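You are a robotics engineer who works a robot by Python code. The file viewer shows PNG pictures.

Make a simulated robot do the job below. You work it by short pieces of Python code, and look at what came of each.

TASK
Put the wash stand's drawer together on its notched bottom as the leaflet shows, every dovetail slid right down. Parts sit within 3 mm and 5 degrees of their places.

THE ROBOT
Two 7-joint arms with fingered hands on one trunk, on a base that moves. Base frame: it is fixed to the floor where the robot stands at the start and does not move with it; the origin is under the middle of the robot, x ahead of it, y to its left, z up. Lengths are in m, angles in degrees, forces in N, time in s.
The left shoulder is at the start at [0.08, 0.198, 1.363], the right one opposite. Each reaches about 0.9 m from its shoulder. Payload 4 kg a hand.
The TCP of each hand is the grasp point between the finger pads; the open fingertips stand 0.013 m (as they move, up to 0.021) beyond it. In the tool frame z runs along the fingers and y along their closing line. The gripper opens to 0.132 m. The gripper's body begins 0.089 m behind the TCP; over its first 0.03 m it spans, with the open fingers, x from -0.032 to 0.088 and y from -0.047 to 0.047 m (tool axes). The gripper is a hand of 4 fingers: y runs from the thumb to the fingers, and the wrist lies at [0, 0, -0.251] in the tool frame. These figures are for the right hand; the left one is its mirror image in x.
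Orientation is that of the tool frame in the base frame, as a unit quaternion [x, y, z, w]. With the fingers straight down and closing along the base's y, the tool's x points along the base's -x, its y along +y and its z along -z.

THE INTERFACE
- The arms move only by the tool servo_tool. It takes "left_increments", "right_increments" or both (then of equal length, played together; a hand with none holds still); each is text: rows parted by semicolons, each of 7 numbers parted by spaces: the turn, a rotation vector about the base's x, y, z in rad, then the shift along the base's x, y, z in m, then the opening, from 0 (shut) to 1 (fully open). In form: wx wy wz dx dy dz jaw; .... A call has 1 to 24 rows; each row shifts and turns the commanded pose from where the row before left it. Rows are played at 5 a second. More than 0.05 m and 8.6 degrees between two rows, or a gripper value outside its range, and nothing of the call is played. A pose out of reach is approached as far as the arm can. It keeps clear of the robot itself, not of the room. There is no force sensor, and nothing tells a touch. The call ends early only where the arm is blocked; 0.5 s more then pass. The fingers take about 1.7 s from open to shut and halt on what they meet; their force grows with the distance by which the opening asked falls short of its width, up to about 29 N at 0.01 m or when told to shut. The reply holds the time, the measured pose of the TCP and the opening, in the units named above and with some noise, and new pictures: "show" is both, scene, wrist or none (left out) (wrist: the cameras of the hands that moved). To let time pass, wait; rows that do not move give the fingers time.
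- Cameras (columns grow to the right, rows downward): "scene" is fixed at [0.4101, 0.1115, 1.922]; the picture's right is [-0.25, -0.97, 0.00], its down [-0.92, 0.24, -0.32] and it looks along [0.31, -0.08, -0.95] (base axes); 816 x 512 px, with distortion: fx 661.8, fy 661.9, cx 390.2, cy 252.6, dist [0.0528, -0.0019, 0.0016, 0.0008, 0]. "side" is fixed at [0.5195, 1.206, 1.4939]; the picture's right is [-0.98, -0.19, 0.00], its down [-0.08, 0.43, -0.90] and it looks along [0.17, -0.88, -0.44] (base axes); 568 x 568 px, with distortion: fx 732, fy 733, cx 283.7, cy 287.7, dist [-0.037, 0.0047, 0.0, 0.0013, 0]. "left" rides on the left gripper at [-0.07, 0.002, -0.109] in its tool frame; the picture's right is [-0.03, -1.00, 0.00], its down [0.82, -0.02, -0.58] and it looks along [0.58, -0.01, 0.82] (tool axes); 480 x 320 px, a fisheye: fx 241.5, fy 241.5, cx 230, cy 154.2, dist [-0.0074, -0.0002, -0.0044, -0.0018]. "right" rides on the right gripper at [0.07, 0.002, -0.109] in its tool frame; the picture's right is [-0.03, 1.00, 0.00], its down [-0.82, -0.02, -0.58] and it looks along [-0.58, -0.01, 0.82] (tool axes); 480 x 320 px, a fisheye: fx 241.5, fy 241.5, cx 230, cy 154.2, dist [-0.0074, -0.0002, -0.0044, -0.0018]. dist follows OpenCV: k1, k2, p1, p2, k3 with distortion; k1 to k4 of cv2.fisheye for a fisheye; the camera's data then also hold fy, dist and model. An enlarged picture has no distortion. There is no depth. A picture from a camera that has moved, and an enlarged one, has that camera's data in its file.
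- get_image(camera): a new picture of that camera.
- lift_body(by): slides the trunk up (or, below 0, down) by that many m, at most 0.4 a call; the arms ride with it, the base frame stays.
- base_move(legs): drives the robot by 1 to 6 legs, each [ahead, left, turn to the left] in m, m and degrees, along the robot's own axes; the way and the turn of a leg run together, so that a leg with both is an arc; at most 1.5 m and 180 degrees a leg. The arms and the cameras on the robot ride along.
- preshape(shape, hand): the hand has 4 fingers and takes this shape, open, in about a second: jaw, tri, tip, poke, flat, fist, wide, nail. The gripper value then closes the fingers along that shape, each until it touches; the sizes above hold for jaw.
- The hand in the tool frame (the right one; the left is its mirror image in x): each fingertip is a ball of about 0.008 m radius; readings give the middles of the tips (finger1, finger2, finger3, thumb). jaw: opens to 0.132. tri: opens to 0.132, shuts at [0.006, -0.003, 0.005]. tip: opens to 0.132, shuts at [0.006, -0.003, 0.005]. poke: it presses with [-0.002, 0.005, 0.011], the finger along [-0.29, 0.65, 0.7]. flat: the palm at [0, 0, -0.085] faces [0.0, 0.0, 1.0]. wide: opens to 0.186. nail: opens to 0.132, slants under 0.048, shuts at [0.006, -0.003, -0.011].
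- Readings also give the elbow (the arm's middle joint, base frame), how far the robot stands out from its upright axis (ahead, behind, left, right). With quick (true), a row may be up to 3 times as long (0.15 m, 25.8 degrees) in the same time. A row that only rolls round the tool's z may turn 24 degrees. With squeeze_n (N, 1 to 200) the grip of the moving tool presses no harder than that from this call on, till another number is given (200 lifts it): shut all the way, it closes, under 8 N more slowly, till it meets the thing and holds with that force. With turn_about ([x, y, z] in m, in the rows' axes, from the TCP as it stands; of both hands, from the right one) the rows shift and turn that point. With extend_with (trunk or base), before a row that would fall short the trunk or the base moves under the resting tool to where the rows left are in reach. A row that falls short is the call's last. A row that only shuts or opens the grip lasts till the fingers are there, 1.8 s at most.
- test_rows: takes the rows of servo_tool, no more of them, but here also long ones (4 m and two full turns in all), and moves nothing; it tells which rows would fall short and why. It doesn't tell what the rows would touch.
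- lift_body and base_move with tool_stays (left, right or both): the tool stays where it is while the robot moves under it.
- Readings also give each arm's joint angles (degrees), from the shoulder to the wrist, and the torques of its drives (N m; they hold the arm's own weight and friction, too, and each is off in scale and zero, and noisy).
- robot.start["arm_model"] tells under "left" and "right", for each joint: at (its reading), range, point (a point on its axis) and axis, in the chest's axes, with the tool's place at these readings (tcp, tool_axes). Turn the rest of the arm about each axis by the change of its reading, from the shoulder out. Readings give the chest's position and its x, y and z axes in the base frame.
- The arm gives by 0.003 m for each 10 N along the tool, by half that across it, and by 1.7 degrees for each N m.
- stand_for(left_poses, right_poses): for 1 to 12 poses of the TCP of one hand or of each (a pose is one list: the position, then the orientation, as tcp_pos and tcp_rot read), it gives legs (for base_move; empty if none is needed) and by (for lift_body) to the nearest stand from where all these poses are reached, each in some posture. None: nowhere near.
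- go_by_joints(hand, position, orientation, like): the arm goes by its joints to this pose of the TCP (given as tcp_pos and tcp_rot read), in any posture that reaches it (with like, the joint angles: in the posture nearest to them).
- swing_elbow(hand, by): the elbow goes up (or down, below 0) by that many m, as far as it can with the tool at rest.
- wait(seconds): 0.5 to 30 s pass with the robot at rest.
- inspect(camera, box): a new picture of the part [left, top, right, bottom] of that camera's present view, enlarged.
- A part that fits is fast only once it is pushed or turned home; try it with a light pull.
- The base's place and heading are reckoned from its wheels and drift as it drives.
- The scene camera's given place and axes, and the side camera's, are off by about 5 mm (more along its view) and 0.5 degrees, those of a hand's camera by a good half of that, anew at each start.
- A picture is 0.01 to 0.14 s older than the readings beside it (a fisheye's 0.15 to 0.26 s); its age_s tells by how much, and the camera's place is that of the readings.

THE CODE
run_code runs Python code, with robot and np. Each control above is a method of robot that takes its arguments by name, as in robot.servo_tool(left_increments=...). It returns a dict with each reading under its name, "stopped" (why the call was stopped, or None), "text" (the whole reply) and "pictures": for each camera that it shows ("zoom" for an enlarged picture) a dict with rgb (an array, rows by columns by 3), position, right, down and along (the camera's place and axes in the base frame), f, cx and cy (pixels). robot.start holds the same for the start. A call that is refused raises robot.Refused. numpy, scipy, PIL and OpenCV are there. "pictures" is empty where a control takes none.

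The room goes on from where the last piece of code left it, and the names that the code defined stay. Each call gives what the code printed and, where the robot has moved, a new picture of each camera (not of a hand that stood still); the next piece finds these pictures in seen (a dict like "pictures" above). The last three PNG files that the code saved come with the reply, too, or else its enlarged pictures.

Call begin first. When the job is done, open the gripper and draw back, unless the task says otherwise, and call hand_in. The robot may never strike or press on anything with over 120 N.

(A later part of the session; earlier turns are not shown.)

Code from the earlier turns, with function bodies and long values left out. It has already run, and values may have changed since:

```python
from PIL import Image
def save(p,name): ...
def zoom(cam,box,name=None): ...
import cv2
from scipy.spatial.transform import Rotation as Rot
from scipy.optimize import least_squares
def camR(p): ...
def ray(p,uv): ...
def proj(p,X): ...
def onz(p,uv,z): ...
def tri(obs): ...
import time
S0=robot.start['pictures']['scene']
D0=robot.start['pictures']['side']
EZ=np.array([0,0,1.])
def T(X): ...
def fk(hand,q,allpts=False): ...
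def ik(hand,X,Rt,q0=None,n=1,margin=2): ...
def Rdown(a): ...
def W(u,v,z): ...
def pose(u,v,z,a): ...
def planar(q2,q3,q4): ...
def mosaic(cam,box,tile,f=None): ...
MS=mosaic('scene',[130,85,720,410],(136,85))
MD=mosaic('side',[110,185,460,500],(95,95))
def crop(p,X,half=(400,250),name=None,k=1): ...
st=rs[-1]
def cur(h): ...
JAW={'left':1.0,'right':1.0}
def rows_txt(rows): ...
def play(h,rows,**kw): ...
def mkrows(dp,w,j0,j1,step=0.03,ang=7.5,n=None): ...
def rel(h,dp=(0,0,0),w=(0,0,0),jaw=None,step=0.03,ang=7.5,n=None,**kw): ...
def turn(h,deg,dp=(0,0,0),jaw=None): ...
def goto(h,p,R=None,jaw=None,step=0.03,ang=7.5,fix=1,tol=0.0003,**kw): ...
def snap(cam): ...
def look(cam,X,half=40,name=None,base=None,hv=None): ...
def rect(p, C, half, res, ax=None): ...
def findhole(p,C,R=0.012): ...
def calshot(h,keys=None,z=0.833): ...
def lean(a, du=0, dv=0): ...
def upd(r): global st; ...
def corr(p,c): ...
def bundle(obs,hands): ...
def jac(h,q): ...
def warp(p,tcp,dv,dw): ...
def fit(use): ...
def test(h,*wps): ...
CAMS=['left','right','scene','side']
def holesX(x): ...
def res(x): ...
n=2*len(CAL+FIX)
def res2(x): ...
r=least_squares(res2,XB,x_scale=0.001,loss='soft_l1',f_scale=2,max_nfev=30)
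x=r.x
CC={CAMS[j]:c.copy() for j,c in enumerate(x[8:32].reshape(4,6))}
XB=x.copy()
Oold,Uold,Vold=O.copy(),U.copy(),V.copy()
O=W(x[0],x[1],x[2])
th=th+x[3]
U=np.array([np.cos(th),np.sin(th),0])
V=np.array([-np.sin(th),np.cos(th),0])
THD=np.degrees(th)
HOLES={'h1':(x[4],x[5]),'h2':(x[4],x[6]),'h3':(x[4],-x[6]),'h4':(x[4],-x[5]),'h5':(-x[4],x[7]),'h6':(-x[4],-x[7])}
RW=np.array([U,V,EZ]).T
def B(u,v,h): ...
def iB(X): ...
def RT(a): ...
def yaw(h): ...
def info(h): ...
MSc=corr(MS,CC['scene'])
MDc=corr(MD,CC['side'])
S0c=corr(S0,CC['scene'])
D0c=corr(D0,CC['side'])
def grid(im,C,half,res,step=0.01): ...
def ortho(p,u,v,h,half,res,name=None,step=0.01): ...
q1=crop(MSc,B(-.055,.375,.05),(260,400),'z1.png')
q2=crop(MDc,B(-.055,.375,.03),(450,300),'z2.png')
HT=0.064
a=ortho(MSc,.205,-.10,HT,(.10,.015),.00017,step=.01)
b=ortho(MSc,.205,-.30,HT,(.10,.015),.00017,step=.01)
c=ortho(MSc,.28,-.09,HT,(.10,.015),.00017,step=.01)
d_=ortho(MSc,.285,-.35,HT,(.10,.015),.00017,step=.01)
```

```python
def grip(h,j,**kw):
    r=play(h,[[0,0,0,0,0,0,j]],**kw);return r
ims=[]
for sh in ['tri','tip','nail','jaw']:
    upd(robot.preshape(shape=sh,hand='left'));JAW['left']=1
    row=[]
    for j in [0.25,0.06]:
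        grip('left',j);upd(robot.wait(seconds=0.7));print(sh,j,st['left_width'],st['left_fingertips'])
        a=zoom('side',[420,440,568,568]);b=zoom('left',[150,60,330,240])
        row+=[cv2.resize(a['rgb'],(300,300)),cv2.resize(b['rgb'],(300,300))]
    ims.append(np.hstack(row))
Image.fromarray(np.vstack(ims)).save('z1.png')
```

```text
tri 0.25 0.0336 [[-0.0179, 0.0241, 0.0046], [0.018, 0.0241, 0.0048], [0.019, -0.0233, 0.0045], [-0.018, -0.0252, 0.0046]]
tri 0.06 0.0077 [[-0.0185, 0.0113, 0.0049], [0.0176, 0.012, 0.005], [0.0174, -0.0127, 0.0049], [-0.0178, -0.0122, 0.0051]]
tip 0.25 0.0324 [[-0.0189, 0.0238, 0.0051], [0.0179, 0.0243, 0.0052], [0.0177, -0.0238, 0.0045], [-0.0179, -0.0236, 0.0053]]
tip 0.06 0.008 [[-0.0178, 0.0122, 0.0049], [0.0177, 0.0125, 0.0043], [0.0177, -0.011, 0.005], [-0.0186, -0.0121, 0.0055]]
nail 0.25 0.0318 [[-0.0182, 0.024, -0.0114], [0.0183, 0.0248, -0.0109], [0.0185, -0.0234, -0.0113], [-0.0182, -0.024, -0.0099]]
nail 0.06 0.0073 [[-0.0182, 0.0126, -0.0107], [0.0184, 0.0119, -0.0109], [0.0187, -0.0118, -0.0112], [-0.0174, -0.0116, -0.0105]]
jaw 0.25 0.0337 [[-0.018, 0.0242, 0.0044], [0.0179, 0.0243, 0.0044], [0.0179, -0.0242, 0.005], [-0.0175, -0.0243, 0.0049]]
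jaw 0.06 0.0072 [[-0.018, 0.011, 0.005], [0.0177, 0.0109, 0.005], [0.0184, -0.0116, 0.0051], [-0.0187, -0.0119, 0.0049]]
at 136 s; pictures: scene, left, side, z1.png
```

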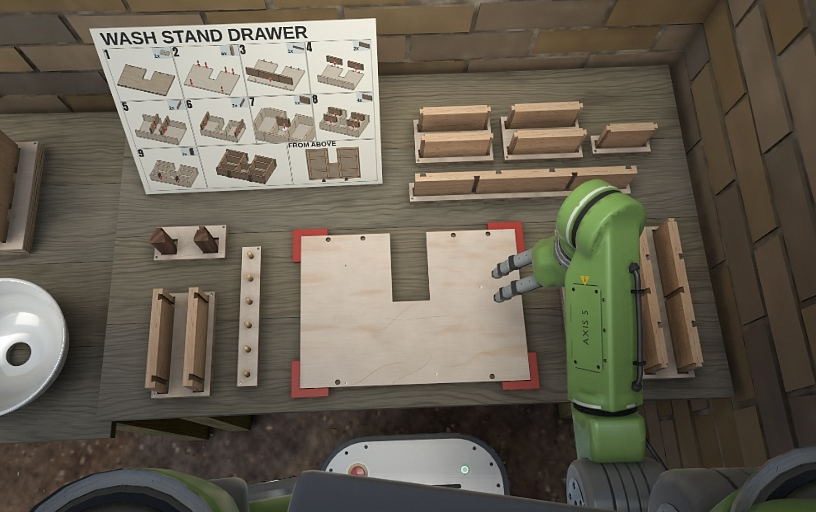

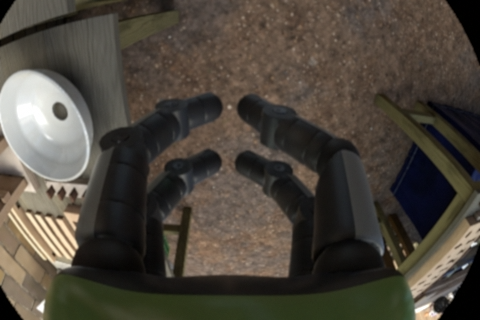

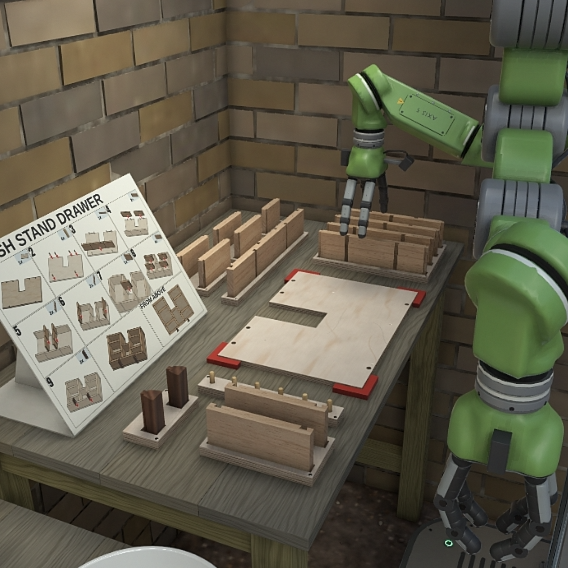

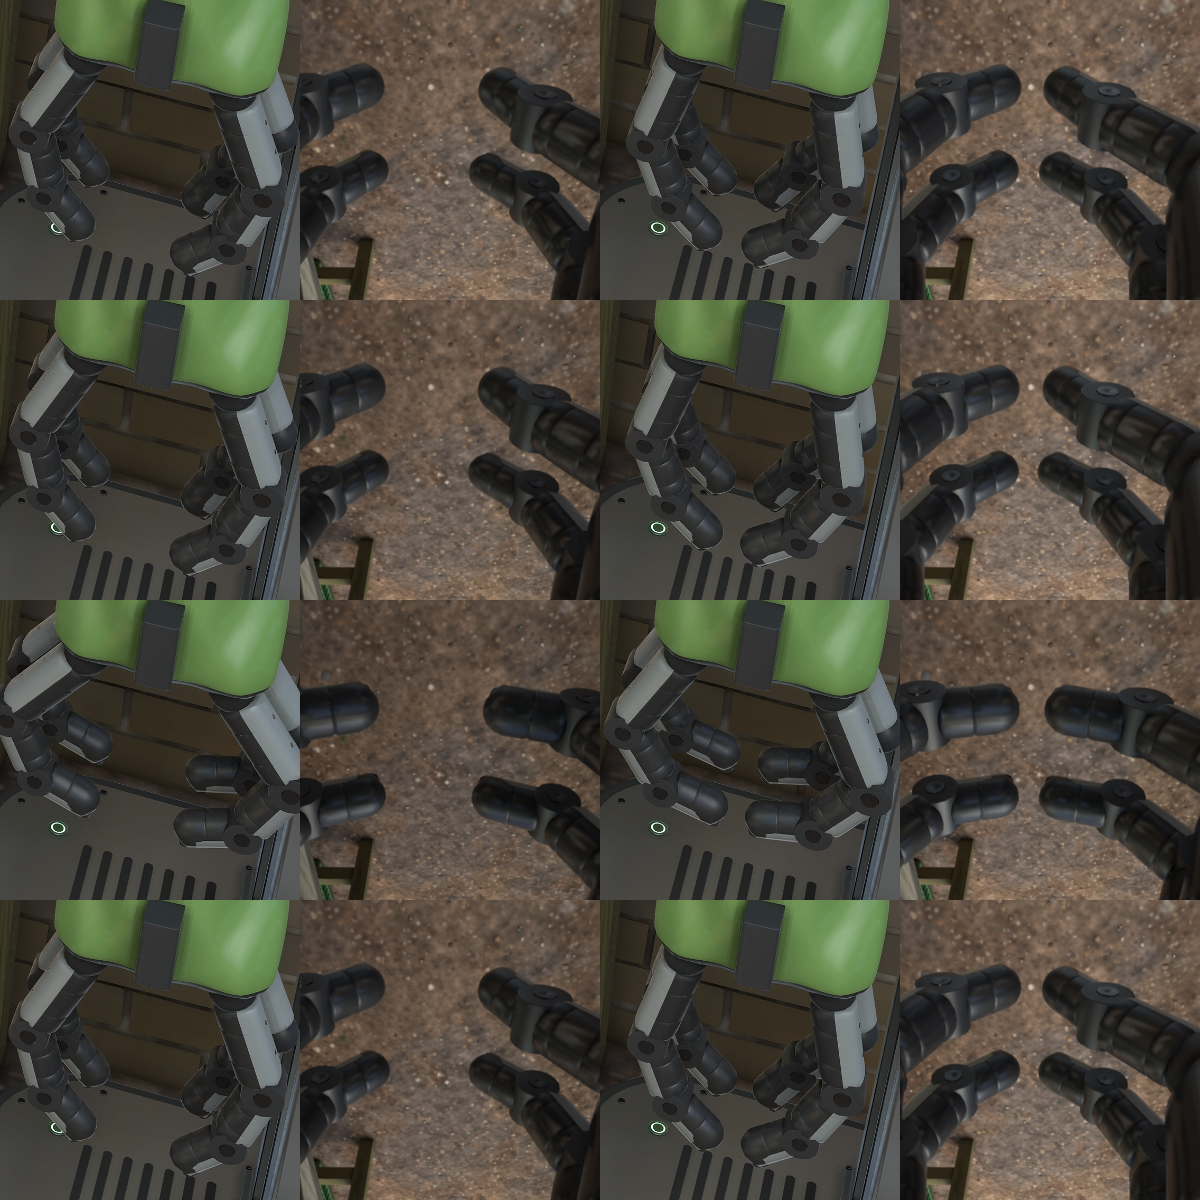

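```python
src=r'''
from scipy.ndimage import map_coordinates
TH=14.8;PH=70.0
def boardpoly(L,gp=(),gm=(),tails=False):
    # local x along the length, y across; gp grooves on the +y face, gm on the -y face (mm)
    t=TH/2;P=[(-L/2,-t)]
    for g in sorted(gm): P+=[(g-4,-t),(g-5.4,-t+6.3),(g+5.4,-t+6.3),(g+4,-t)]
    P+=[(L/2,-t)]
    if tails: P+=[(L/2,-3.4),(L/2+6,-4.8),(L/2+6,4.8),(L/2,3.4)]
    P+=[(L/2,t)]
    for g in sorted(gp)[::-1]: P+=[(g+4,t),(g+5.4,t-6.3),(g-5.4,t-6.3),(g-4,t)]
    P+=[(-L/2,t)]
    if tails: P+=[(-L/2,3.4),(-L/2-6,4.8),(-L/2-6,-4.8),(-L/2,-3.4)]
    return np.array(P)/1000
# local frame: origin in the middle of the TOP face, z up
SH={'front':boardpoly(372,gp=(-172.5,-45,45,172.5),gm=(-82,82)),'back':boardpoly(154.2,gm=(-63.75,63.75)),
 'outer':boardpoly(229,gp=(-55,55),tails=True),'inner':boardpoly(229,gp=(0,),gm=(-55,55),tails=True),
 'div':boardpoly(111.5,tails=True),'sdiv':boardpoly(74,tails=True),
 'pull':np.array([(-19.6,-11.8),(-14,-11.8),(0,-6.8),(0,-3.4),(6,-4.8),(6,4.8),(0,3.4),(0,6.8),(-14,11.8),(-19.6,11.8)])/1000,
 'bottom':np.array([(-130,-186),(130,-186),(130,-31.6),(7.5,-31.6),(7.5,31.6),(130,31.6),(130,186),(-130,186)])/1000}
def ht(sh): return {'bottom':.012}.get(sh,PH/1000)
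def mk(sh,u,v,h,a=0): return dict(sh=sh,t=B(u/1000,v/1000,h/1000),R=RW@Rot.from_euler('z',a,degrees=True).as_matrix())
def desc(P):
    R=RW.T@P['R'];z=R[:,2];t=iB(P['t'])*1000
    return 'top uvh %s yaw %.2f zlean(u,v) %.2f %.2f'%(np.round(t,2),np.degrees(np.arctan2(R[1,0],R[0,0])),np.degrees(z[0]),np.degrees(z[1]))
def loc(P,x,y,z): return P['t']+P['R']@np.array([x,y,z])/1000
def inpoly(poly,x,y):
    a=poly;b=np.roll(poly,-1,0)
    with np.errstate(all='ignore'):
        c=((a[:,1]>y[:,None])!=(b[:,1]>y[:,None]))&(x[:,None]<(b[:,0]-a[:,0])*(y[:,None]-a[:,1])/(b[:,1]-a[:,1])+a[:,0])
    return c.sum(1)%2==1
def hidden(P,X,C,eps=0.0004):
    poly=P['poly'] if 'poly' in P else SH[P['sh']];H=P.get('H') or ht(P['sh'])
    x=(X-P['t'])@P['R'];c=(C-P['t'])@P['R'];d=c-x;L=np.linalg.norm(d,axis=1);d=d/L[:,None];hid=np.zeros(len(X),bool)
    with np.errstate(all='ignore'):
        for z in (0,-H):
            s=(z-x[:,2])/d[:,2];q=x+d*s[:,None];hid|=(s>eps)&(s<L)&inpoly(poly,q[:,0],q[:,1])
        a=poly;e=np.roll(poly,-1,0)-poly
        den=d[:,0,None]*e[:,1]-d[:,1,None]*e[:,0];wx=a[:,0]-x[:,0,None];wy=a[:,1]-x[:,1,None]
        s=(wx*e[:,1]-wy*e[:,0])/den;t=(wx*d[:,1,None]-wy*d[:,0,None])/den;z=x[:,2,None]+s*d[:,2,None]
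        hid|=((s>eps)&(s<L[:,None])&(t>=0)&(t<=1)&(z<0)&(z>-H)).any(1)
    return hid
def segdist(X,C,a,b):
    # least distance between segments X->C and a->b (sampled on a->b)
    out=np.full(len(X),9.);d=C-X;L2=(d*d).sum(1)
    for s in np.linspace(0,1,int(np.linalg.norm(b-a)/0.006)+2):
        q=a+(b-a)*s;t=np.clip(((q-X)*d).sum(1)/L2,0,1);out=np.minimum(out,np.linalg.norm(X+d*t[:,None]-q,axis=1))
    return out
def capsules(s,cam=None):
    out=[]
    for h in ('left','right'):
        p=np.array(s[h+'_tcp_pos']);R=Rot.from_quat(s[h+'_tcp_rot']).as_matrix();f=lambda x,y,z:p+R@np.array([x,y,z])
        for tx,ty,tz in s[h+'_fingertips']:
            g=np.sign(ty) or 1;w=abs(ty)
            k2=f(tx,g*(0.032+0.5*w-0.005),-0.016);k1=f(tx,g*(0.052+0.2*w),-0.047)
            out+=[(f(tx,ty,tz),k2,0.011),(k2,k1,0.013),(k1,f(tx,g*0.035,-0.09),0.014)]
        if cam!=h:
            sx=1 if h=='right' else -1
            out+=[(f(0,-.015,-.115),f(0,.015,-.115),0.042),(f(0,0,-.12),f(0,0,-.27),0.05),(f(0,0,-.14),f(sx*.075,0,-.12),0.022),(f(0,0,-.26),np.array(s[h+'_elbow']),0.06)]
    return out
def edges(P,C,ds=0.002,which='tvb'):
    pts=[];tan=[]
    def seg(a,b,m=0.0008):
        L=np.linalg.norm(b-a)
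        if L<2*m+0.0005: return
        n=max(1,int((L-2*m)/ds));s=m+(np.arange(n)+.5)/n*(L-2*m);pts.append(a+np.outer(s/L,b-a));tan.append(np.tile((b-a)/L,(n,1)))
    c=(C-P['t'])@P['R']
    if P['sh']=='dowel':
        r=DR;L=DL;d=c[:2]/np.linalg.norm(c[:2]);n=np.array([-d[1],d[0]])
        for g in (1,-1): seg(np.r_[g*n*r,-DC],np.r_[g*n*r,-L+DC],0.0002)
        for zc,sg in ((-DC,1),(-L+DC,-1)):
            for an in np.linspace(0,2*np.pi,40,endpoint=False):
                e=np.array([np.cos(an),np.sin(an),0]);q=e*(r-DC)+[0,0,zc];v=c-q;v/=np.linalg.norm(v);tt=np.array([-e[1],e[0],0])
                nn=np.cross(tt,v);nn/=np.linalg.norm(nn)
                if nn@e<0: nn=-nn
                if nn[2]*sg<0.15: continue
                pts.append((q+nn*DC)[None]);t2=np.cross(nn,v);tan.append((t2/np.linalg.norm(t2))[None])
        return np.vstack(pts),np.vstack(tan)
    poly=SH[P['sh']];H=ht(P['sh']);N=len(poly)
    nrm=np.c_[(np.roll(poly,-1,0)-poly)[:,1],-(np.roll(poly,-1,0)-poly)[:,0]];nrm/=np.linalg.norm(nrm,axis=1)[:,None]
    ff=((c[:2]-poly)*nrm).sum(1)>0
    for i in range(N):
        a,b=poly[i],poly[(i+1)%N]
        if 't' in which and (c[2]>0 or ff[i]): seg(np.r_[a,0],np.r_[b,0])
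        if 'b' in which and ff[i]: seg(np.r_[a,-H],np.r_[b,-H])
        if 'v' in which and (ff[i] or ff[i-1]):
            cv=nrm[i-1,0]*nrm[i,1]-nrm[i-1,1]*nrm[i,0]
            if cv>0.5 or ff[i]!=ff[i-1]: seg(np.r_[a,0],np.r_[a,-H+P.get('vcut',0.006)])
    if P['sh']=='bottom':
        for u,v in HOLES.values():
            for an in np.linspace(0,2*np.pi,24,endpoint=False):
                pts.append(np.array([[u+HR*np.cos(an),v+HR*np.sin(an),0]]));tan.append(np.array([[-np.sin(an),np.cos(an),0]]))
    return np.vstack(pts),np.vstack(tan)
DR=0.004;DL=0.030;DC=0.002;HR=0.00432
def pin(p,X):
    c=(X-p['position'])@p['Rm'];return c[:,:2]/c[:,2:3]*p['f']+[p['cx'],p['cy']],c[:,2]
def prep(p):
    if 'Rm' not in p or not np.allclose(p['Rm'][:,2],p['along'],atol=1e-3): p['Rm']=camR(p)
    if 'g' not in p: p['g']=cv2.GaussianBlur(np.log(p['rgb'].astype(np.float32)+25),(0,0),0.8)
    return p
def samples(P,p,occ=(),ds=0.002,which='tvb'):
    C=np.array(p['position']);x,t=edges(P,C,ds,which);X=P['t']+x@P['R'].T
    uv,z=pin(p,X);H,Wd=p['rgb'].shape[:2];k=(z>0.02)&(uv[:,0]>6)&(uv[:,0]<Wd-7)&(uv[:,1]>6)&(uv[:,1]<H-7)
    x,t,X=x[k],t[k],X[k];k=np.ones(len(x),bool)
    if not len(x): return x,t
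    if P['sh']!='dowel': k&=~hidden(P,X,C)
    for Q in occ:
        if Q is not P and Q['sh']!='dowel': k&=~hidden(Q,X,C,0.0008)
    for a,b,r in p.get('caps',()): k&=segdist(X,C,a,b)>r
    return x[k],t[k]
def search(P,p,x,t,rng,thr=0.012):
    X=P['t']+x@P['R'].T;uv,z=pin(p,X);tv=pin(p,X+0.001*t@P['R'].T)[0]-uv;ln=np.linalg.norm(tv,axis=1);tv/=ln[:,None];nv=np.c_[-tv[:,1],tv[:,0]]
    sc=p['f']/z;R_=int(np.ceil(max(rng*sc.max(),2.5)))+3;s=np.arange(-R_,R_+.01,0.5);tt=np.array([-1,-.5,0,.5,1])[None]*np.clip(ln*0.7,1,4)[:,None]
    q=uv[:,None,None,:]+s[None,:,None,None]*nv[:,None,None,:]+tt[:,None,:,None]*tv[:,None,None,:]
    pr=np.stack([map_coordinates(p['g'][...,c],[q[...,1],q[...,0]],order=1,mode='nearest').mean(2) for c in range(3)],-1)
    g=np.linalg.norm(pr[:,2:]-pr[:,:-2],axis=2)/np.sqrt(3);s=s[1:-1]
    pk=np.zeros_like(g,bool);pk[:,1:-1]=(g[:,1:-1]>=g[:,:-2])&(g[:,1:-1]>g[:,2:])
    lim=np.maximum(rng*sc,2.5)[:,None];score=np.where(pk&(abs(s)[None]<=lim)&(g>thr),np.minimum(g,0.10)*np.exp(-0.5*(s[None]/lim*1.2)**2),0)
    k=score.argmax(1);i=np.arange(len(k));ok=score[i,k]>0;k=np.clip(k,1,len(s)-2)
    a,b,c=g[i,k-1],g[i,k],g[i,k+1];off=s[k]+0.5*np.clip(0.5*(a-c)/np.minimum(a-2*b+c,-1e-9),-1,1)
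    return uv+off[:,None]*nv,nv,sc,ok,np.clip(b/0.05,0.2,1)
def moved(P,d):
    Q=dict(P);Q['t']=P['t']+RW@d[:3];Q['R']=Rot.from_rotvec(RW@d[3:6]).as_matrix()@P['R'];return Q
def fit(P,pics,occ=(),sig=(2,2,2,1,1,1),rngs=(2.5,1.5,0.8,0.5),ds=0.002,which='tvb',verbose=True):
    sg=np.r_[np.array(sig[:3])/1000,np.radians(sig[3:])];d=np.zeros(6);pics=[prep(p) for p in pics];occ=[Q for Q in occ if Q is not P]
    for rng in rngs:
        Q=moved(P,d);M=[]
        for p in pics:
            x,t=samples(Q,p,occ,ds,which)
            if len(x)<2: continue
            m,nv,sc,ok,w=search(Q,p,x,t,rng/1000);M.append((p,x[ok],m[ok],nv[ok],sc[ok],w[ok],len(x)))
        def rs(d):
            Q=moved(P,d);return [((pin(p,Q['t']+x@Q['R'].T)[0]-m)*nv).sum(1)/sc*1000 for p,x,m,nv,sc,w,_ in M]
        wv=np.concatenate([m_[5] for m_ in M]);cs=max(rng*0.25,0.12)
        for it in range(6):
            r0=np.concatenate(rs(d));J=np.array([(np.concatenate(rs(d+np.eye(6)[k]*1e-5))-r0)/1e-5 for k in range(6)]).T
            w=wv/(1+(r0/cs)**2)/0.3**2;A=J.T@(J*w[:,None])+np.diag(1/sg**2);d=d-np.linalg.solve(A,J.T@(w*r0)+d/sg**2)
    Q=moved(P,d);rr=rs(d);cov=np.linalg.inv(A);sd=np.sqrt(np.diag(cov));Q['cov']=cov;Q['M']=[(m_[0],m_[2],r_) for m_,r_ in zip(M,rr)]
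    if verbose: print(P['sh'],desc(Q),'| sd',np.round(sd[:3]*1000,2),np.round(np.degrees(sd[3:]),2),'| in',['%d/%d'%((abs(r_)<0.2).sum(),m_[6]) for m_,r_ in zip(M,rr)])
    return Q
def overlay(Ps,p,occ=(),which='tvb',k=1,ds=0.0015):
    p=prep(p);im=cv2.resize(p['rgb'],None,fx=k,fy=k,interpolation=cv2.INTER_CUBIC) if k!=1 else p['rgb'].copy()
    for P,col in zip(Ps,[(0,255,255),(255,0,255),(0,255,0),(255,255,0)]*5):
        x,t=samples(P,p,list(occ)+list(Ps),ds,which)
        if len(x):
            for u,v in pin(p,P['t']+x@P['R'].T)[0]: cv2.circle(im,(int(((u+.5)*k-.5)*16),int(((v+.5)*k-.5)*16)),12,col,-1,cv2.LINE_AA,4)
    return im
def show(ims,name='z1.png',cols=None):
    H=max(i.shape[0] for i in ims);Wd=max(i.shape[1] for i in ims);cols=cols or len(ims)
    ims=[np.pad(i,((0,H-i.shape[0]),(0,Wd-i.shape[1]),(0,0))) for i in ims]
    while len(ims)%cols: ims.append(np.zeros_like(ims[0]))
    Image.fromarray(np.vstack([np.hstack(ims[i:i+cols]) for i in range(0,len(ims),cols)])).save(name)
'''
open('vis.py','w').write(src);exec(src)
RACK={'front':mk('front',205.1,-200.1,64,-90),'b1':mk('back',-50,346.9,64,0),'b2':mk('back',-50,402.9,64,0),
'w1':mk('outer',-5,-272,64),'w2':mk('outer',-5,-324,64),'w3':mk('inner',-5,-376,64),'w4':mk('inner',-5,-428,64),
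'd1':mk('div',279,-90,64,-90),'d2':mk('div',333,-90,64,-90),'d3':mk('div',279,-250,64,-90),'d4':mk('div',333,-250,64,-90),'sd':mk('sdiv',285,-390,64,-90),
'p1':mk('pull',125,340,64),'p2':mk('pull',125,410,64)}
t0=time.time()
BOT=mk('bottom',0,0,0);BOT=fit(BOT,[MSc,MDc],which='t')
for k in RACK:
    RACK[k]['vcut']=0.014;print(k,end=' ');RACK[k]=fit(RACK[k],[MSc,MDc],occ=[Q for kk,Q in RACK.items() if kk!=k],which='tv',rngs=(3,2,1,.5))
print(time.time()-t0)
a=crop(MSc,B(.07,-.35,.06),(400,300));a.pop('g');b=crop(MDc,B(.05,.36,.04),(400,300));b.pop('g')
show([overlay([RACK[k] for k in ['w1','w2','w3','w4']],a,which='tv'),overlay([RACK[k] for k in ['b1','b2','p1','p2']],b,which='tv')])
```

```text
bottom top uvh [ 0.08 -0.01 -0.03] yaw -0.00 zlean(u,v) -0.02 0.00 | sd [0.01 0.02 0.02] [0.01 0.01 0.01] | in ['878/889', '841/889']
front front top uvh [ 205.08 -200.09   63.97] yaw -89.99 zlean(u,v) -0.20 0.01 | sd [0.03 0.03 0.04] [0.01 0.06 0.01] | in ['578/616', '547/593']
b1 back top uvh [-49.99 347.02  64.15] yaw -0.01 zlean(u,v) 0.03 0.23 | sd [0.03 0.02 0.03] [0.09 0.04 0.02] | in ['335/357', '214/242']
b2 back top uvh [-50.02 403.02  64.13] yaw -0.01 zlean(u,v) 0.03 0.37 | sd [0.03 0.02 0.03] [0.09 0.03 0.02] | in ['345/357', '245/253']
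w1 outer top uvh [  -5.05 -271.95   64.09] yaw 0.03 zlean(u,v) -0.04 0.30 | sd [0.02 0.02 0.03] [0.08 0.02 0.02] | in ['479/497', '487/492']
w2 outer top uvh [  -5.08 -324.01   64.09] yaw 0.02 zlean(u,v) -0.02 0.30 | sd [0.03 0.03 0.03] [0.09 0.02 0.02] | in ['483/497', '366/373']
w3 inner top uvh [  -5.08 -376.01   64.1 ] yaw 0.02 zlean(u,v) -0.02 0.38 | sd [0.03 0.03 0.03] [0.1  0.02 0.02] | in ['447/459', '345/365']
w4 inner top uvh [  -5.06 -428.05   64.1 ] yaw 0.02 zlean(u,v) -0.03 0.52 | sd [0.03 0.03 0.03] [0.11 0.02 0.02] | in ['432/457', '346/364']
d1 div top uvh [278.98 -89.93  64.02] yaw -90.15 zlean(u,v) -0.16 0.14 | sd [0.05 0.04 0.06] [0.05 0.1  0.04] | in ['244/264', '204/262']
d2 div top uvh [331.05 -89.95  64.04] yaw -90.16 zlean(u,v) -0.51 0.16 | sd [0.05 0.04 0.06] [0.06 0.16 0.05] | in ['251/264', '164/241']
d3 div top uvh [ 279.   -249.96   64.05] yaw -90.10 zlean(u,v) -0.19 0.11 | sd [0.05 0.05 0.06] [0.05 0.1  0.03] | in ['237/264', '208/262']
d4 div top uvh [ 331.06 -250.02   63.99] yaw -90.12 zlean(u,v) -0.33 0.14 | sd [0.05 0.05 0.06] [0.06 0.14 0.04] | in ['241/264', '166/214']
sd sdiv top uvh [ 285.07 -390.09   64.03] yaw -90.07 zlean(u,v) -0.26 0.16 | sd [0.05 0.07 0.07] [0.08 0.11 0.05] | in ['178/228', '164/226']
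p1 pull top uvh [124.85 339.94  64.  ] yaw -0.42 zlean(u,v) -0.02 0.14 | sd [0.05 0.06 0.09] [0.1  0.1  0.18] | in ['133/144', '120/144']
p2 pull top uvh [124.87 409.88  63.96] yaw -0.57 zlean(u,v) -0.05 0.13 | sd [0.05 0.06 0.1 ] [0.1  0.1  0.17] | in ['133/144', '130/144']
7.560107231140137
at 136 s; pictures: z1.png
```

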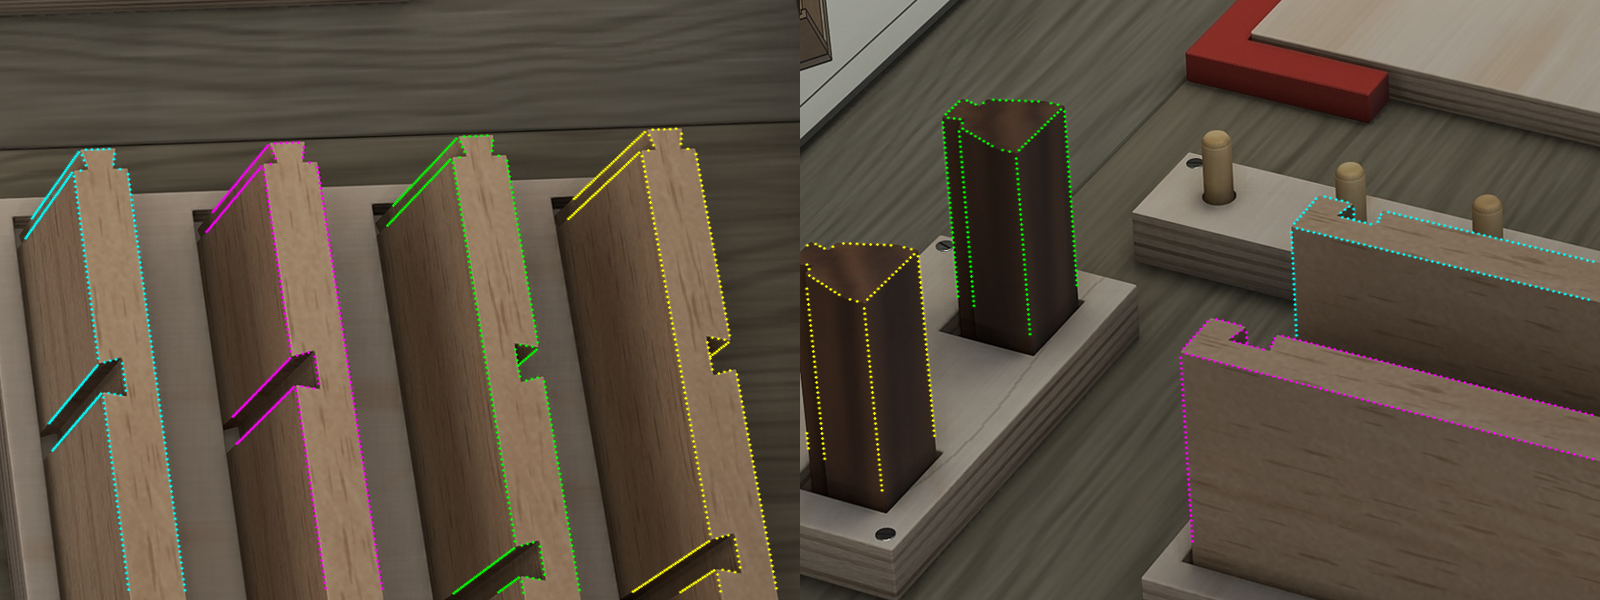

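```python
def prep(p):
    if 'Rm' not in p or not np.allclose(p['Rm'][:,2],p['along'],atol=1e-3): p['Rm']=camR(p)
    if 'g' not in p: p['g']=cv2.GaussianBlur(p['rgb'].astype(np.float32)/130,(0,0),0.8)
    return p
for p in (MSc,MDc): p.pop('g',None)
BOT=fit(BOT,[MSc,MDc],which='t')
for k in ['front','b1','w1','w4','d1','sd','p1']:
    RACK[k]=fit(RACK[k],[MSc,MDc],occ=[Q for kk,Q in RACK.items() if kk!=k],which='tv',rngs=(1,.5))
# per-edge offsets of the top outline (outward positive) in the scene mosaic
def edgeoff(P,p):
    poly=SH[P['sh']];out=[]
    for i in range(len(poly)):
        a,b=poly[i],poly[(i+1)%len(poly)];L=np.linalg.norm(b-a);t=np.r_[(b-a)/L,0];nn=np.array([t[1],-t[0],0])
        s=np.linspace(0.0012,L-0.0012,max(3,int(L/0.002)));x=np.r_[a,0]+np.outer(s,t)
        m,nv,sc,ok,w=search(P,p,x,np.tile(t,(len(x),1)),0.0006)
        o=[((onz(p,mm,P['t'][2])-P['t'])@P['R']-xx)@nn for mm,xx in zip(m[ok],x[ok])]
        out.append('%.2f'%(np.median(o)*1000) if len(o) else '-')
    print(P['sh'],' '.join(out))
for k in ['front','b1','w1','w4','d1','sd','p1']: edgeoff(RACK[k],MSc)
edgeoff(BOT,MSc)
DOW=[]
for i in range(6):
    P=mk('dowel',92-40*i,268,22);Q=fit(P,[MSc,MDc],occ=[RACK['b1'],dict(sh='x',poly=np.array([(-.12,-.015),(.12,-.015),(.12,.015),(-.12,.015)]),H=.016,t=B(-.008,.268,.004),R=RW)],sig=(3,3,3,.3,.3,.01),rngs=(3,2,1,.5),ds=0.001);DOW.append(Q)
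a=crop(MSc,DOW[0]['t'],(50,50),k=5);b=crop(MDc,DOW[0]['t']-[0,0,.008],(50,50),k=5);a.pop('g');b.pop('g')
show([overlay([DOW[0]],a),overlay([DOW[0]],b)])
```

```text
bottom top uvh [ 0.09 -0.03 -0.03] yaw 0.00 zlean(u,v) -0.01 -0.00 | sd [0.01 0.02 0.02] [0.01 0.01 0.01] | in ['844/889', '862/889']
front top uvh [ 205.08 -200.07   63.98] yaw -89.99 zlean(u,v) -0.17 0.00 | sd [0.03 0.03 0.04] [0.01 0.06 0.01] | in ['578/616', '555/593']
back top uvh [-49.99 347.02  64.16] yaw -0.01 zlean(u,v) 0.03 0.25 | sd [0.03 0.02 0.03] [0.09 0.04 0.02] | in ['334/357', '211/242']
outer top uvh [  -5.04 -271.95   64.08] yaw 0.03 zlean(u,v) -0.03 0.29 | sd [0.03 0.02 0.03] [0.08 0.02 0.02] | in ['475/497', '487/492']
inner top uvh [  -5.05 -428.05   64.09] yaw 0.01 zlean(u,v) -0.02 0.47 | sd [0.03 0.03 0.03] [0.11 0.02 0.02] | in ['432/457', '338/364']
div top uvh [279.   -89.93  64.  ] yaw -90.15 zlean(u,v) -0.12 0.13 | sd [0.05 0.04 0.06] [0.05 0.1  0.04] | in ['246/264', '202/262']
sdiv top uvh [ 285.07 -390.1    64.02] yaw -90.05 zlean(u,v) -0.24 0.12 | sd [0.05 0.07 0.07] [0.08 0.11 0.05] | in ['179/228', '165/226']
pull top uvh [124.87 339.95  64.02] yaw -0.44 zlean(u,v) 0.00 0.16 | sd [0.06 0.06 0.1 ] [0.11 0.11 0.22] | in ['129/144', '117/144']
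front -0.00 0.02 -0.10 -0.09 -0.02 -0.00 -0.04 -0.06 0.03 -0.05 -0.04 -0.11 -0.12 0.00 -0.00 -0.09 -0.06 -0.07 0.01 -0.06 -0.04 -0.09 0.00 -0.08 -0.04 -0.04 0.03 -0.14
back -0.03 0.08 -0.04 -0.08 -0.01 0.08 -0.03 -0.11 0.01 0.19 -0.00 -0.05
outer -0.03 0.16 0.02 0.28 -0.15 0.16 -0.08 -0.08 -0.10 -0.04 -0.01 -0.06 -0.05 -0.03 -0.02 0.00 0.02 -0.03 -0.11 -0.04
inner -0.04 -0.11 -0.06 -0.00 0.01 -0.03 0.01 -0.13 0.06 0.08 0.03 0.25 -0.12 0.13 -0.03 -0.06 -0.08 -0.09 0.03 0.03 0.05 0.04 -0.03 0.07
div -0.06 0.18 -0.27 0.21 0.20 -0.09 0.02 -0.16 -0.23 -0.04 0.16 -0.05
sdiv 0.01 0.12 -0.04 0.11 0.03 0.11 -0.01 0.04 -0.02 0.05 0.02 0.02
pull 0.04 0.07 0.11 -0.24 0.15 0.05 0.17 0.15 0.04 -0.07
bottom -0.18 -0.02 -0.02 -0.23 -0.01 0.06 -0.10 -0.03
dowel top uvh [ 95.09 269.92  23.36] yaw -0.00 zlean(u,v) 0.04 0.09 | sd [0.07 0.07 0.11] [0.27 0.27 0.01] | in ['44/49', '46/53']
dowel top uvh [ 52.32 267.81  22.74] yaw 0.00 zlean(u,v) 0.02 -0.00 | sd [0.19 0.15 0.3 ] [0.29 0.29 0.01] | in ['15/49', '8/41']
dowel top uvh [ 15.1  269.89  23.31] yaw 0.00 zlean(u,v) -0.00 0.05 | sd [0.07 0.09 0.12] [0.28 0.28 0.01] | in ['34/48', '31/36']
dowel top uvh [-24.91 269.98  23.46] yaw -0.00 zlean(u,v) 0.02 0.05 | sd [0.07 0.08 0.11] [0.28 0.28 0.01] | in ['48/50', '32/36']
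dowel top uvh [-64.94 269.76  23.23] yaw -0.00 zlean(u,v) -0.03 -0.01 | sd [0.07 0.1  0.13] [0.29 0.28 0.01] | in ['28/47', '34/37']
dowel top uvh [-106.29  267.91   22.34] yaw -0.00 zlean(u,v) -0.00 0.01 | sd [0.11 0.18 0.26] [0.29 0.29 0.01] | in ['18/45', '10/43']
at 136 s; pictures: z1.png
```

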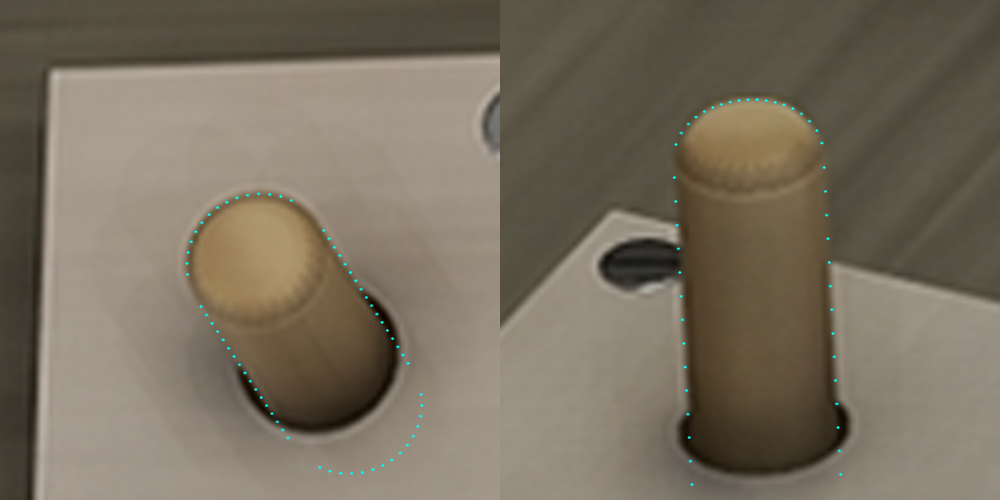

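```python
goto('right',B(.0,-.36,.16),RT(180),fix=0);info('right')
grip('left',0.25)
goto('left',B(-.05,.5,.16),RT(45),fix=0);goto('left',B(.08,.22,.13),RT(0),fix=0)
goto('left',B(.1405,.1387,.04),RT(0),fix=0);info('left')
def hz(h,X,half=40,base=None):
    p=look(h,X,half,base=base);return corr(p,CC[h])
def camw(h):
    # nominal picture record for the present reading (no new picture needed)
    p,R=cur(h);b=dict(robot.start['pictures'][h]);p0=np.array(robot.start[h+'_tcp_pos']);R0=Rot.from_quat(robot.start[h+'_tcp_rot']).as_matrix()
    M=R@R0.T;b['position']=p+M@(b['position']-p0)
    for k in ('right','down','along'): b[k]=M@b[k]
    return b
def probe(h,key):
    C=B(*HOLES[key],0);p=hz(h,C,30,camw(h));f=findhole(p,C)
    return iB(cur(h)[0])*1000,(iB(cur(h)[0])-(iB(f[0])-iB(C)))*1000
upd(robot.wait(seconds=.5));print(*probe('left','h1'))
for ax,nm in [(V,'v'),(U,'u')]:
    for d in [.3,.3,.3,.3,.3,-.3,-.3,-.3,-.3,-.3]:
        rel('left',ax*d/1000);t=st['t'];a=iB(cur('left')[0])*1000;upd(robot.wait(seconds=.5));print(nm,d,np.round(a,2),*[np.round(x,2) for x in probe('left','h1')])
save(snap('left'),'z1.png')
```

```text
right uvh [  -1.5 -359.2  159.7] yaw 180.04 lean -0.01 0.11 w 0.1318 q [26.4, -24.9, 63.4, 72.9, 122.4, 144.9, 6.1] chest 1.4262
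left uvh [143.8 139.7  39.5] yaw 0.04 lean -0.35 0.08 w 0.0332 q [-6.7, 9.0, 32.3, 47.8, 145.2, 108.4, 61.9] chest 1.4311
[141.3008 139.4291  38.437 ] [141.1814 141.9543  38.437 ]
v 0.3 [141.56 139.18  38.34] [141.42 139.35  38.44] [141.58 141.36  38.44]
v 0.3 [141.42 139.35  38.54] [141.32 139.33  38.44] [141.66 141.35  38.44]
v 0.3 [140.33 138.29  38.04] [140.37 138.09  38.04] [141.1  138.89  38.04]
v 0.3 [140.35 138.19  38.04] [140.35 138.19  38.04] [141.01 139.02  38.04]
v 0.3 [140.43 138.72  38.34] [140.41 138.82  38.34] [140.42 139.38  38.34]
v -0.3 [140.72 141.55  39.34] [140.92 141.6   39.34] [140.34 143.46  39.34]
v -0.3 [140.88 139.03  38.74] [140.68 138.98  38.64] [141.06 139.31  38.64]
v -0.3 [140.78 139.01  38.64] [140.78 139.01  38.64] [141.13 139.48  38.64]
v -0.3 [140.26 139.5   39.04] [140.45 139.55  39.14] [141.   141.32  39.14]
v -0.3 [140.36 139.53  39.14] [140.36 139.53  39.14] [140.96 141.33  39.14]
u 0.3 [140.88 139.95  38.94] [140.78 139.93  38.84] [141.48 140.58  38.84]
u 0.3 [140.78 139.93  38.84] [140.78 139.93  38.84] [141.35 140.58  38.84]
u 0.3 [140.78 139.93  38.84] [140.78 139.93  38.84] [141.35 140.59  38.84]
u 0.3 [140.78 139.93  38.84] [140.78 139.93  38.84] [141.36 140.59  38.84]
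u 0.3 [140.78 139.93  38.84] [140.78 139.93  38.84] [141.36 140.59  38.84]
u -0.3 [140.78 139.93  38.84] [140.78 139.93  38.84] [141.36 140.59  38.84]
u -0.3 [141.32 138.41  37.64] [141.34 138.31  37.74] [142.84 138.94  37.74]
u -0.3 [141.41 138.94  37.94] [141.24 138.8   39.04] [140.86 138.91  39.04]
u -0.3 [139.99 139.34  38.84] [140.18 139.39  38.84] [139.71 139.69  38.84]
u -0.3 [140.09 139.36  38.94] [140.09 139.36  38.84] [139.77 139.71  38.84]
at 166 s; pictures: scene, right, left, side, z1.png
```

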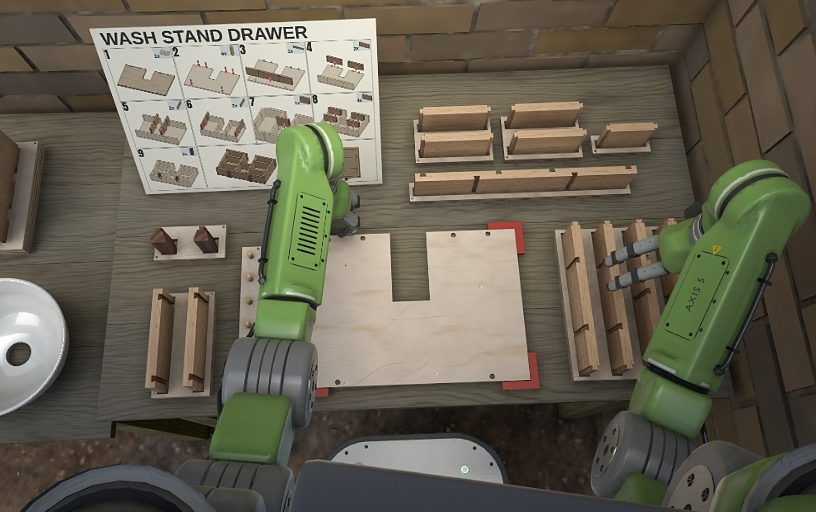

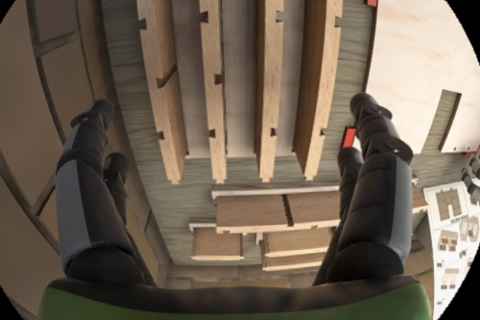

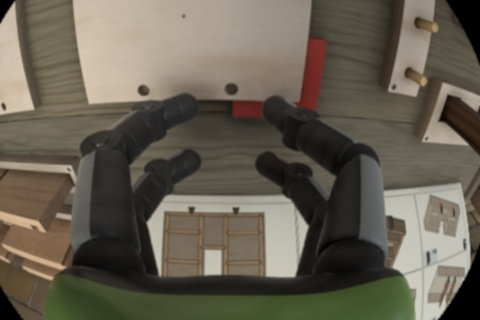

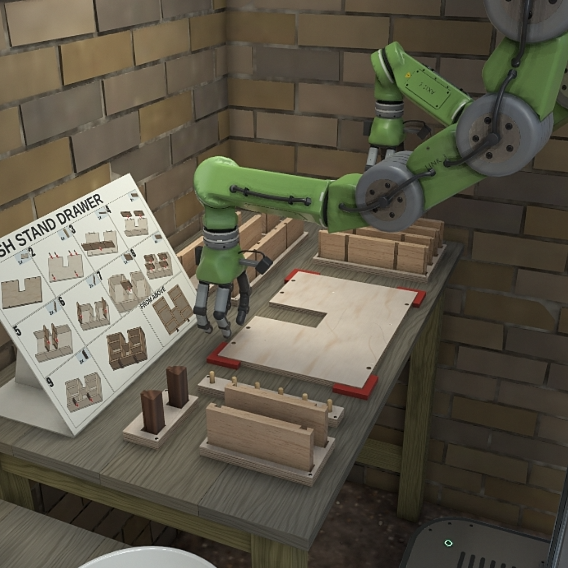

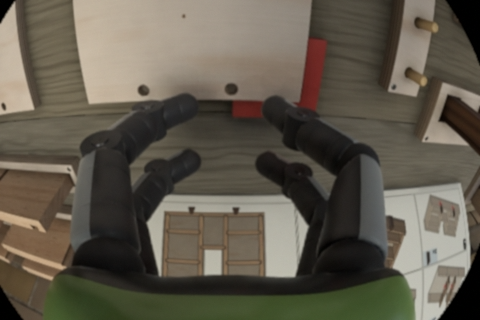

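```python
def rep(h,key,tag=''):
    a,b=probe(h,key);R=cur(h)[1];print(tag,np.round(a,2),np.round(b[:2],2),'lean %.2f %.2f yaw %.2f'%(np.degrees(R[:,2]@U),np.degrees(R[:,2]@V),yaw(h)),st[h+'_joint angles'],st['chest position'][2],st['t'])
rep('left','h1')
cum=np.zeros(2)
for du,dv in [(0,0),(0,0),(0,0),(0,.5),(0,.5),(0,.5),(.5,0),(.5,0),(.5,0),(-1.5,-1.5),(0,0)]:
    cum+=[du,dv]
    rows=mkrows(EZ*.02+(U*du+V*dv)/1000,np.zeros(3),.25,.25,n=2)+mkrows(-EZ*.02,np.zeros(3),.25,.25,n=6)
    play('left',rows);upd(robot.wait(seconds=.5));rep('left','h1',str(cum))
save(snap('left'),'z1.png')
```

```text
[140.09 139.36  38.84] [139.77 139.71] lean 0.10 0.13 yaw 359.58 [-6.9, 7.8, 32.7, 48.8, 145.2, 108.3, 61.7] 1.4313 165.6
[0. 0.] [140.39 138.92  39.34] [140.48 140.54] lean 0.10 0.13 yaw 359.58 [-6.8, 7.9, 32.5, 49.0, 145.2, 108.3, 61.6] 1.4313 168.0
[0. 0.] [140.04 138.64  39.34] [140.22 140.3 ] lean 0.10 0.13 yaw 359.58 [-6.9, 7.9, 32.4, 49.3, 145.1, 108.4, 61.6] 1.4313 170.4
[0. 0.] [140.95 138.22  38.74] [141.7  138.04] lean 0.10 0.13 yaw 359.58 [-6.9, 8.2, 32.1, 49.3, 145.1, 108.5, 61.6] 1.4313 172.8
[0.  0.5] [141.11 138.46  38.74] [141.04 138.43] lean 0.10 0.13 yaw 359.58 [-6.8, 8.2, 31.9, 49.5, 145.1, 108.5, 61.5] 1.4313 175.3
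[0. 1.] [140.94 138.73  38.74] [140.91 138.7 ] lean 0.10 0.13 yaw 359.58 [-6.7, 8.2, 31.8, 49.7, 145.0, 108.6, 61.3] 1.4313 177.9
[0.  1.5] [139.58 139.35  40.04] [139.47 140.31] lean 0.10 0.13 yaw 359.58 [-6.8, 8.0, 31.9, 50.1, 144.8, 109.0, 61.2] 1.4313 180.2
[0.5 1.5] [141.92 138.95  39.74] [141.  138.8] lean 0.10 0.13 yaw 359.58 [-6.8, 8.5, 31.4, 49.9, 144.9, 108.9, 61.2] 1.4313 182.7
[1.  1.5] [141.87 138.74  40.84] [142.31 139.43] lean 0.10 0.13 yaw 359.58 [-6.8, 8.8, 31.2, 49.9, 144.9, 108.9, 61.2] 1.4313 185.1
[1.5 1.5] [141.04 139.68  40.14] [140.98 140.31] lean 0.10 0.13 yaw 359.58 [-6.7, 8.6, 31.1, 50.3, 144.8, 109.0, 61.1] 1.4313 187.5
[0. 0.] [139.65 136.71  40.04] [141.6  136.26] lean 0.10 0.13 yaw 359.58 [-7.0, 8.5, 31.0, 50.6, 144.7, 109.2, 61.3] 1.4313 189.9
[0. 0.] [140.23 139.19  40.54] [141.15 138.6 ] lean 0.10 0.13 yaw 359.58 [-6.9, 8.6, 30.9, 50.7, 144.7, 109.4, 61.1] 1.4313 192.4
at 192 s; pictures: scene, side, z1.png
```

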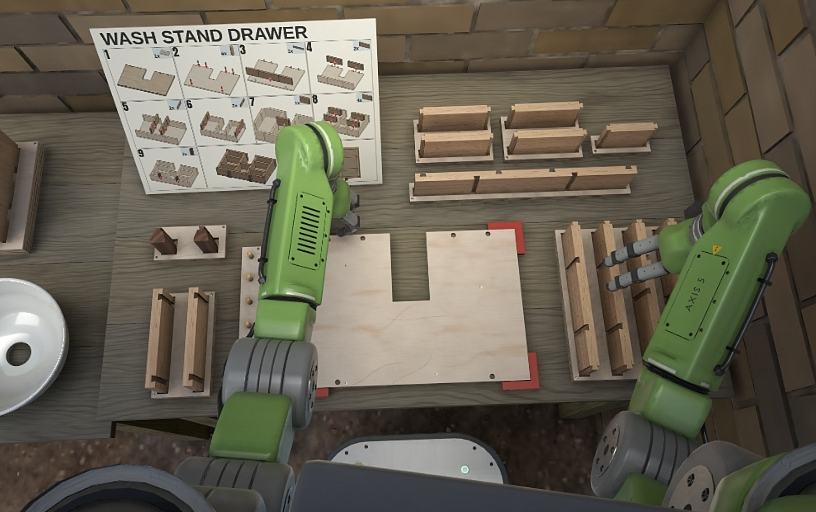

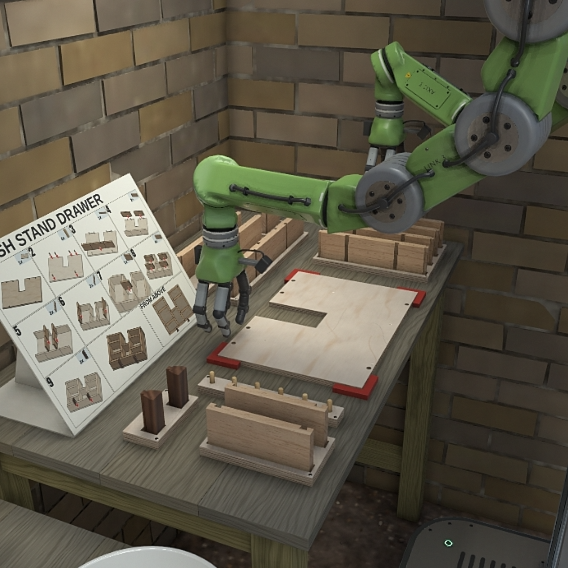

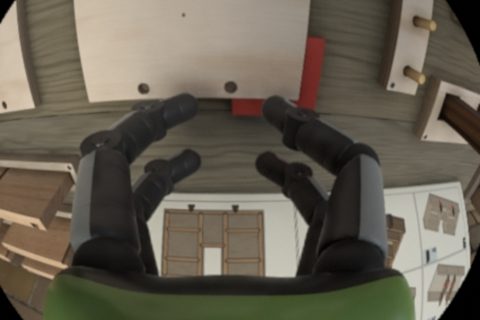

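```python
src2=r'''
def gmove(P,d,c):
    Q=dict(P);Rw=Rot.from_rotvec(RW@d[3:6]).as_matrix();Q['t']=c+RW@d[:3]+Rw@(P['t']-c);Q['R']=Rw@P['R'];return Q
def gfit(Ps,pics,c,occ=(),sig=(2,2,2,1,1,1),rngs=(2.5,1.5,0.8,0.5),ds=0.002,which='tvb'):
    sg=np.r_[np.array(sig[:3])/1000,np.radians(sig[3:])];d=np.zeros(6);pics=[prep(p) for p in pics];occ=[Q for Q in occ if not any(Q is P for P in Ps)]
    for rng in rngs:
        Qs=[gmove(P,d,c) for P in Ps];M=[]
        for P,Q in zip(Ps,Qs):
          for p in pics:
            x,t=samples(Q,p,occ+Qs,ds if P['sh']!='dowel' else 0.001,P.get('which',which))
            if len(x)<2: continue
            m,nv,sc,ok,w=search(Q,p,x,t,rng/1000);M.append((p,P['t']+x[ok]@P['R'].T,m[ok],nv[ok],sc[ok],w[ok],len(x)))
        if not M: return d,np.diag(sg**2),[]
        def rs(d):
            Rw=Rot.from_rotvec(RW@d[3:6]).as_matrix();return [((pin(p,c+RW@d[:3]+(X-c)@Rw.T)[0]-m)*nv).sum(1)/sc*1000 for p,X,m,nv,sc,w,_ in M]
        wv=np.concatenate([m_[5] for m_ in M]);cs=max(rng*0.25,0.12)
        for it in range(6):
            r0=np.concatenate(rs(d));J=np.array([(np.concatenate(rs(d+np.eye(6)[k]*1e-5))-r0)/1e-5 for k in range(6)]).T
            w=wv/(1+(r0/cs)**2)/0.3**2;A=J.T@(J*w[:,None])+np.diag(1/sg**2);d=d-np.linalg.solve(A,J.T@(w*r0)+d/sg**2)
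    return d,np.linalg.inv(A),[(int((abs(r_)<0.2).sum()),m_[6]) for m_,r_ in zip(M,rs(d))]
def recam(p,d,c):
    # the world seemed moved by d about c: move the camera the other way
    Rw=Rot.from_rotvec(RW@d[3:6]).as_matrix();q=dict(p);q['position']=c+Rw.T@(np.array(p['position'])-c-RW@d[:3]);R2=Rw.T@camR(p)
    q['right'],q['down'],q['along']=R2.T;q['Rm']=R2
    if 'caps' in p: q['caps']=[(c+Rw.T@(a-c-RW@d[:3]),c+Rw.T@(b-c-RW@d[:3]),r) for a,b,r in p['caps']]
    return q
def view(cam,X,half=None):
    if cam in ('left','right'): p=hz(cam,X,half or 40,corr(camw(cam),CC[cam]))
    else: p=corr(look(cam,X,half or (68 if cam=='scene' else 47),base=S0c if cam=='scene' else D0c),CC[cam])
    p['caps']=capsules(st,cam);p['cam']=cam;return p
def intool(h,X): p,R=cur(h);return (np.array(X)-p)@R*1000
def pause(s=0.5): return upd(robot.wait(seconds=s))
'''
open('vis2.py','w').write(src2);exec(src2)
def boardpoly(L,gp=(),gm=(),tails=False):
    t=TH/2;P=[(-L/2,-t)]
    for g in sorted(gm): P+=[(g-4.08,-t),(g-5.48,-t+6.32),(g+5.48,-t+6.32),(g+4.08,-t)]
    P+=[(L/2,-t)]
    if tails: P+=[(L/2,-3.45),(L/2+5.95,-4.85),(L/2+5.95,4.85),(L/2,3.45)]
    P+=[(L/2,t)]
    for g in sorted(gp)[::-1]: P+=[(g+4.08,t),(g+5.48,t-6.32),(g-5.48,t-6.32),(g-4.08,t)]
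    P+=[(-L/2,t)]
    if tails: P+=[(-L/2,3.45),(-L/2-5.95,4.85),(-L/2-5.95,-4.85),(-L/2,-3.45)]
    return np.array(P)/1000
TH=14.76
SH.update({'front':boardpoly(371.85,gp=(-172.5,-45,45,172.5),gm=(-82,82)),'back':boardpoly(154.2,gm=(-63.75,63.75)),
 'outer':boardpoly(229.1,gp=(-55,55),tails=True),'inner':boardpoly(229.1,gp=(0,),gm=(-55,55),tails=True),'div':boardpoly(111.6,tails=True),'sdiv':boardpoly(74.1,tails=True)})
BOT=mk('bottom',0,0,0);BOT['which']='t'
DRACK=dict(sh='x',poly=np.array([(-.12,-.015),(.12,-.015),(.12,.015),(-.12,.015)]),H=.016,t=B(-.005,.270,.004),R=RW)
DOW=[mk('dowel',95-40*i,270,23.5) for i in range(6)]
upd(robot.preshape(shape='tip',hand='left'));JAW['left']=1;grip('left',0.2)
goto('left',B(.113,.27,.055),RT(0),fix=0);pause();info('left')
goto('left',B(.113,.27,.0205),RT(0),fix=0,step=0.008);pause();info('left')
p=view('left',DOW[0]['t']-[0,0,.008]);Q=fit(DOW[0],[p],occ=[DRACK],sig=(2,2,.7,.3,.3,.01),ds=.001);print(intool('left',Q['t']))
q=view('side',DOW[0]['t'])
show([overlay([Q],p,[DRACK]),overlay([DOW[0]],q,[DRACK])])
```

```text
left uvh [112.1 268.4  57.7] yaw 359.93 lean 0.13 -0.10 w 0.0276 q [9.8, -0.4, 39.5, 54.4, 142.5, 114.1, 42.5] chest 1.4322
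left uvh [116.  271.   17.2] yaw 359.93 lean 0.14 -0.22 w 0.0276 q [10.0, 3.6, 32.6, 51.1, 147.0, 105.3, 46.7] chest 1.4322
dowel top uvh [ 95.2  269.54  23.48] yaw -0.00 zlean(u,v) -0.00 -0.03 | sd [0.36 0.08 0.64] [0.27 0.3  0.01] | in ['46/53']
[-20.7835   1.482   -6.2895]
at 201 s; pictures: scene, left, side, z1.png
```

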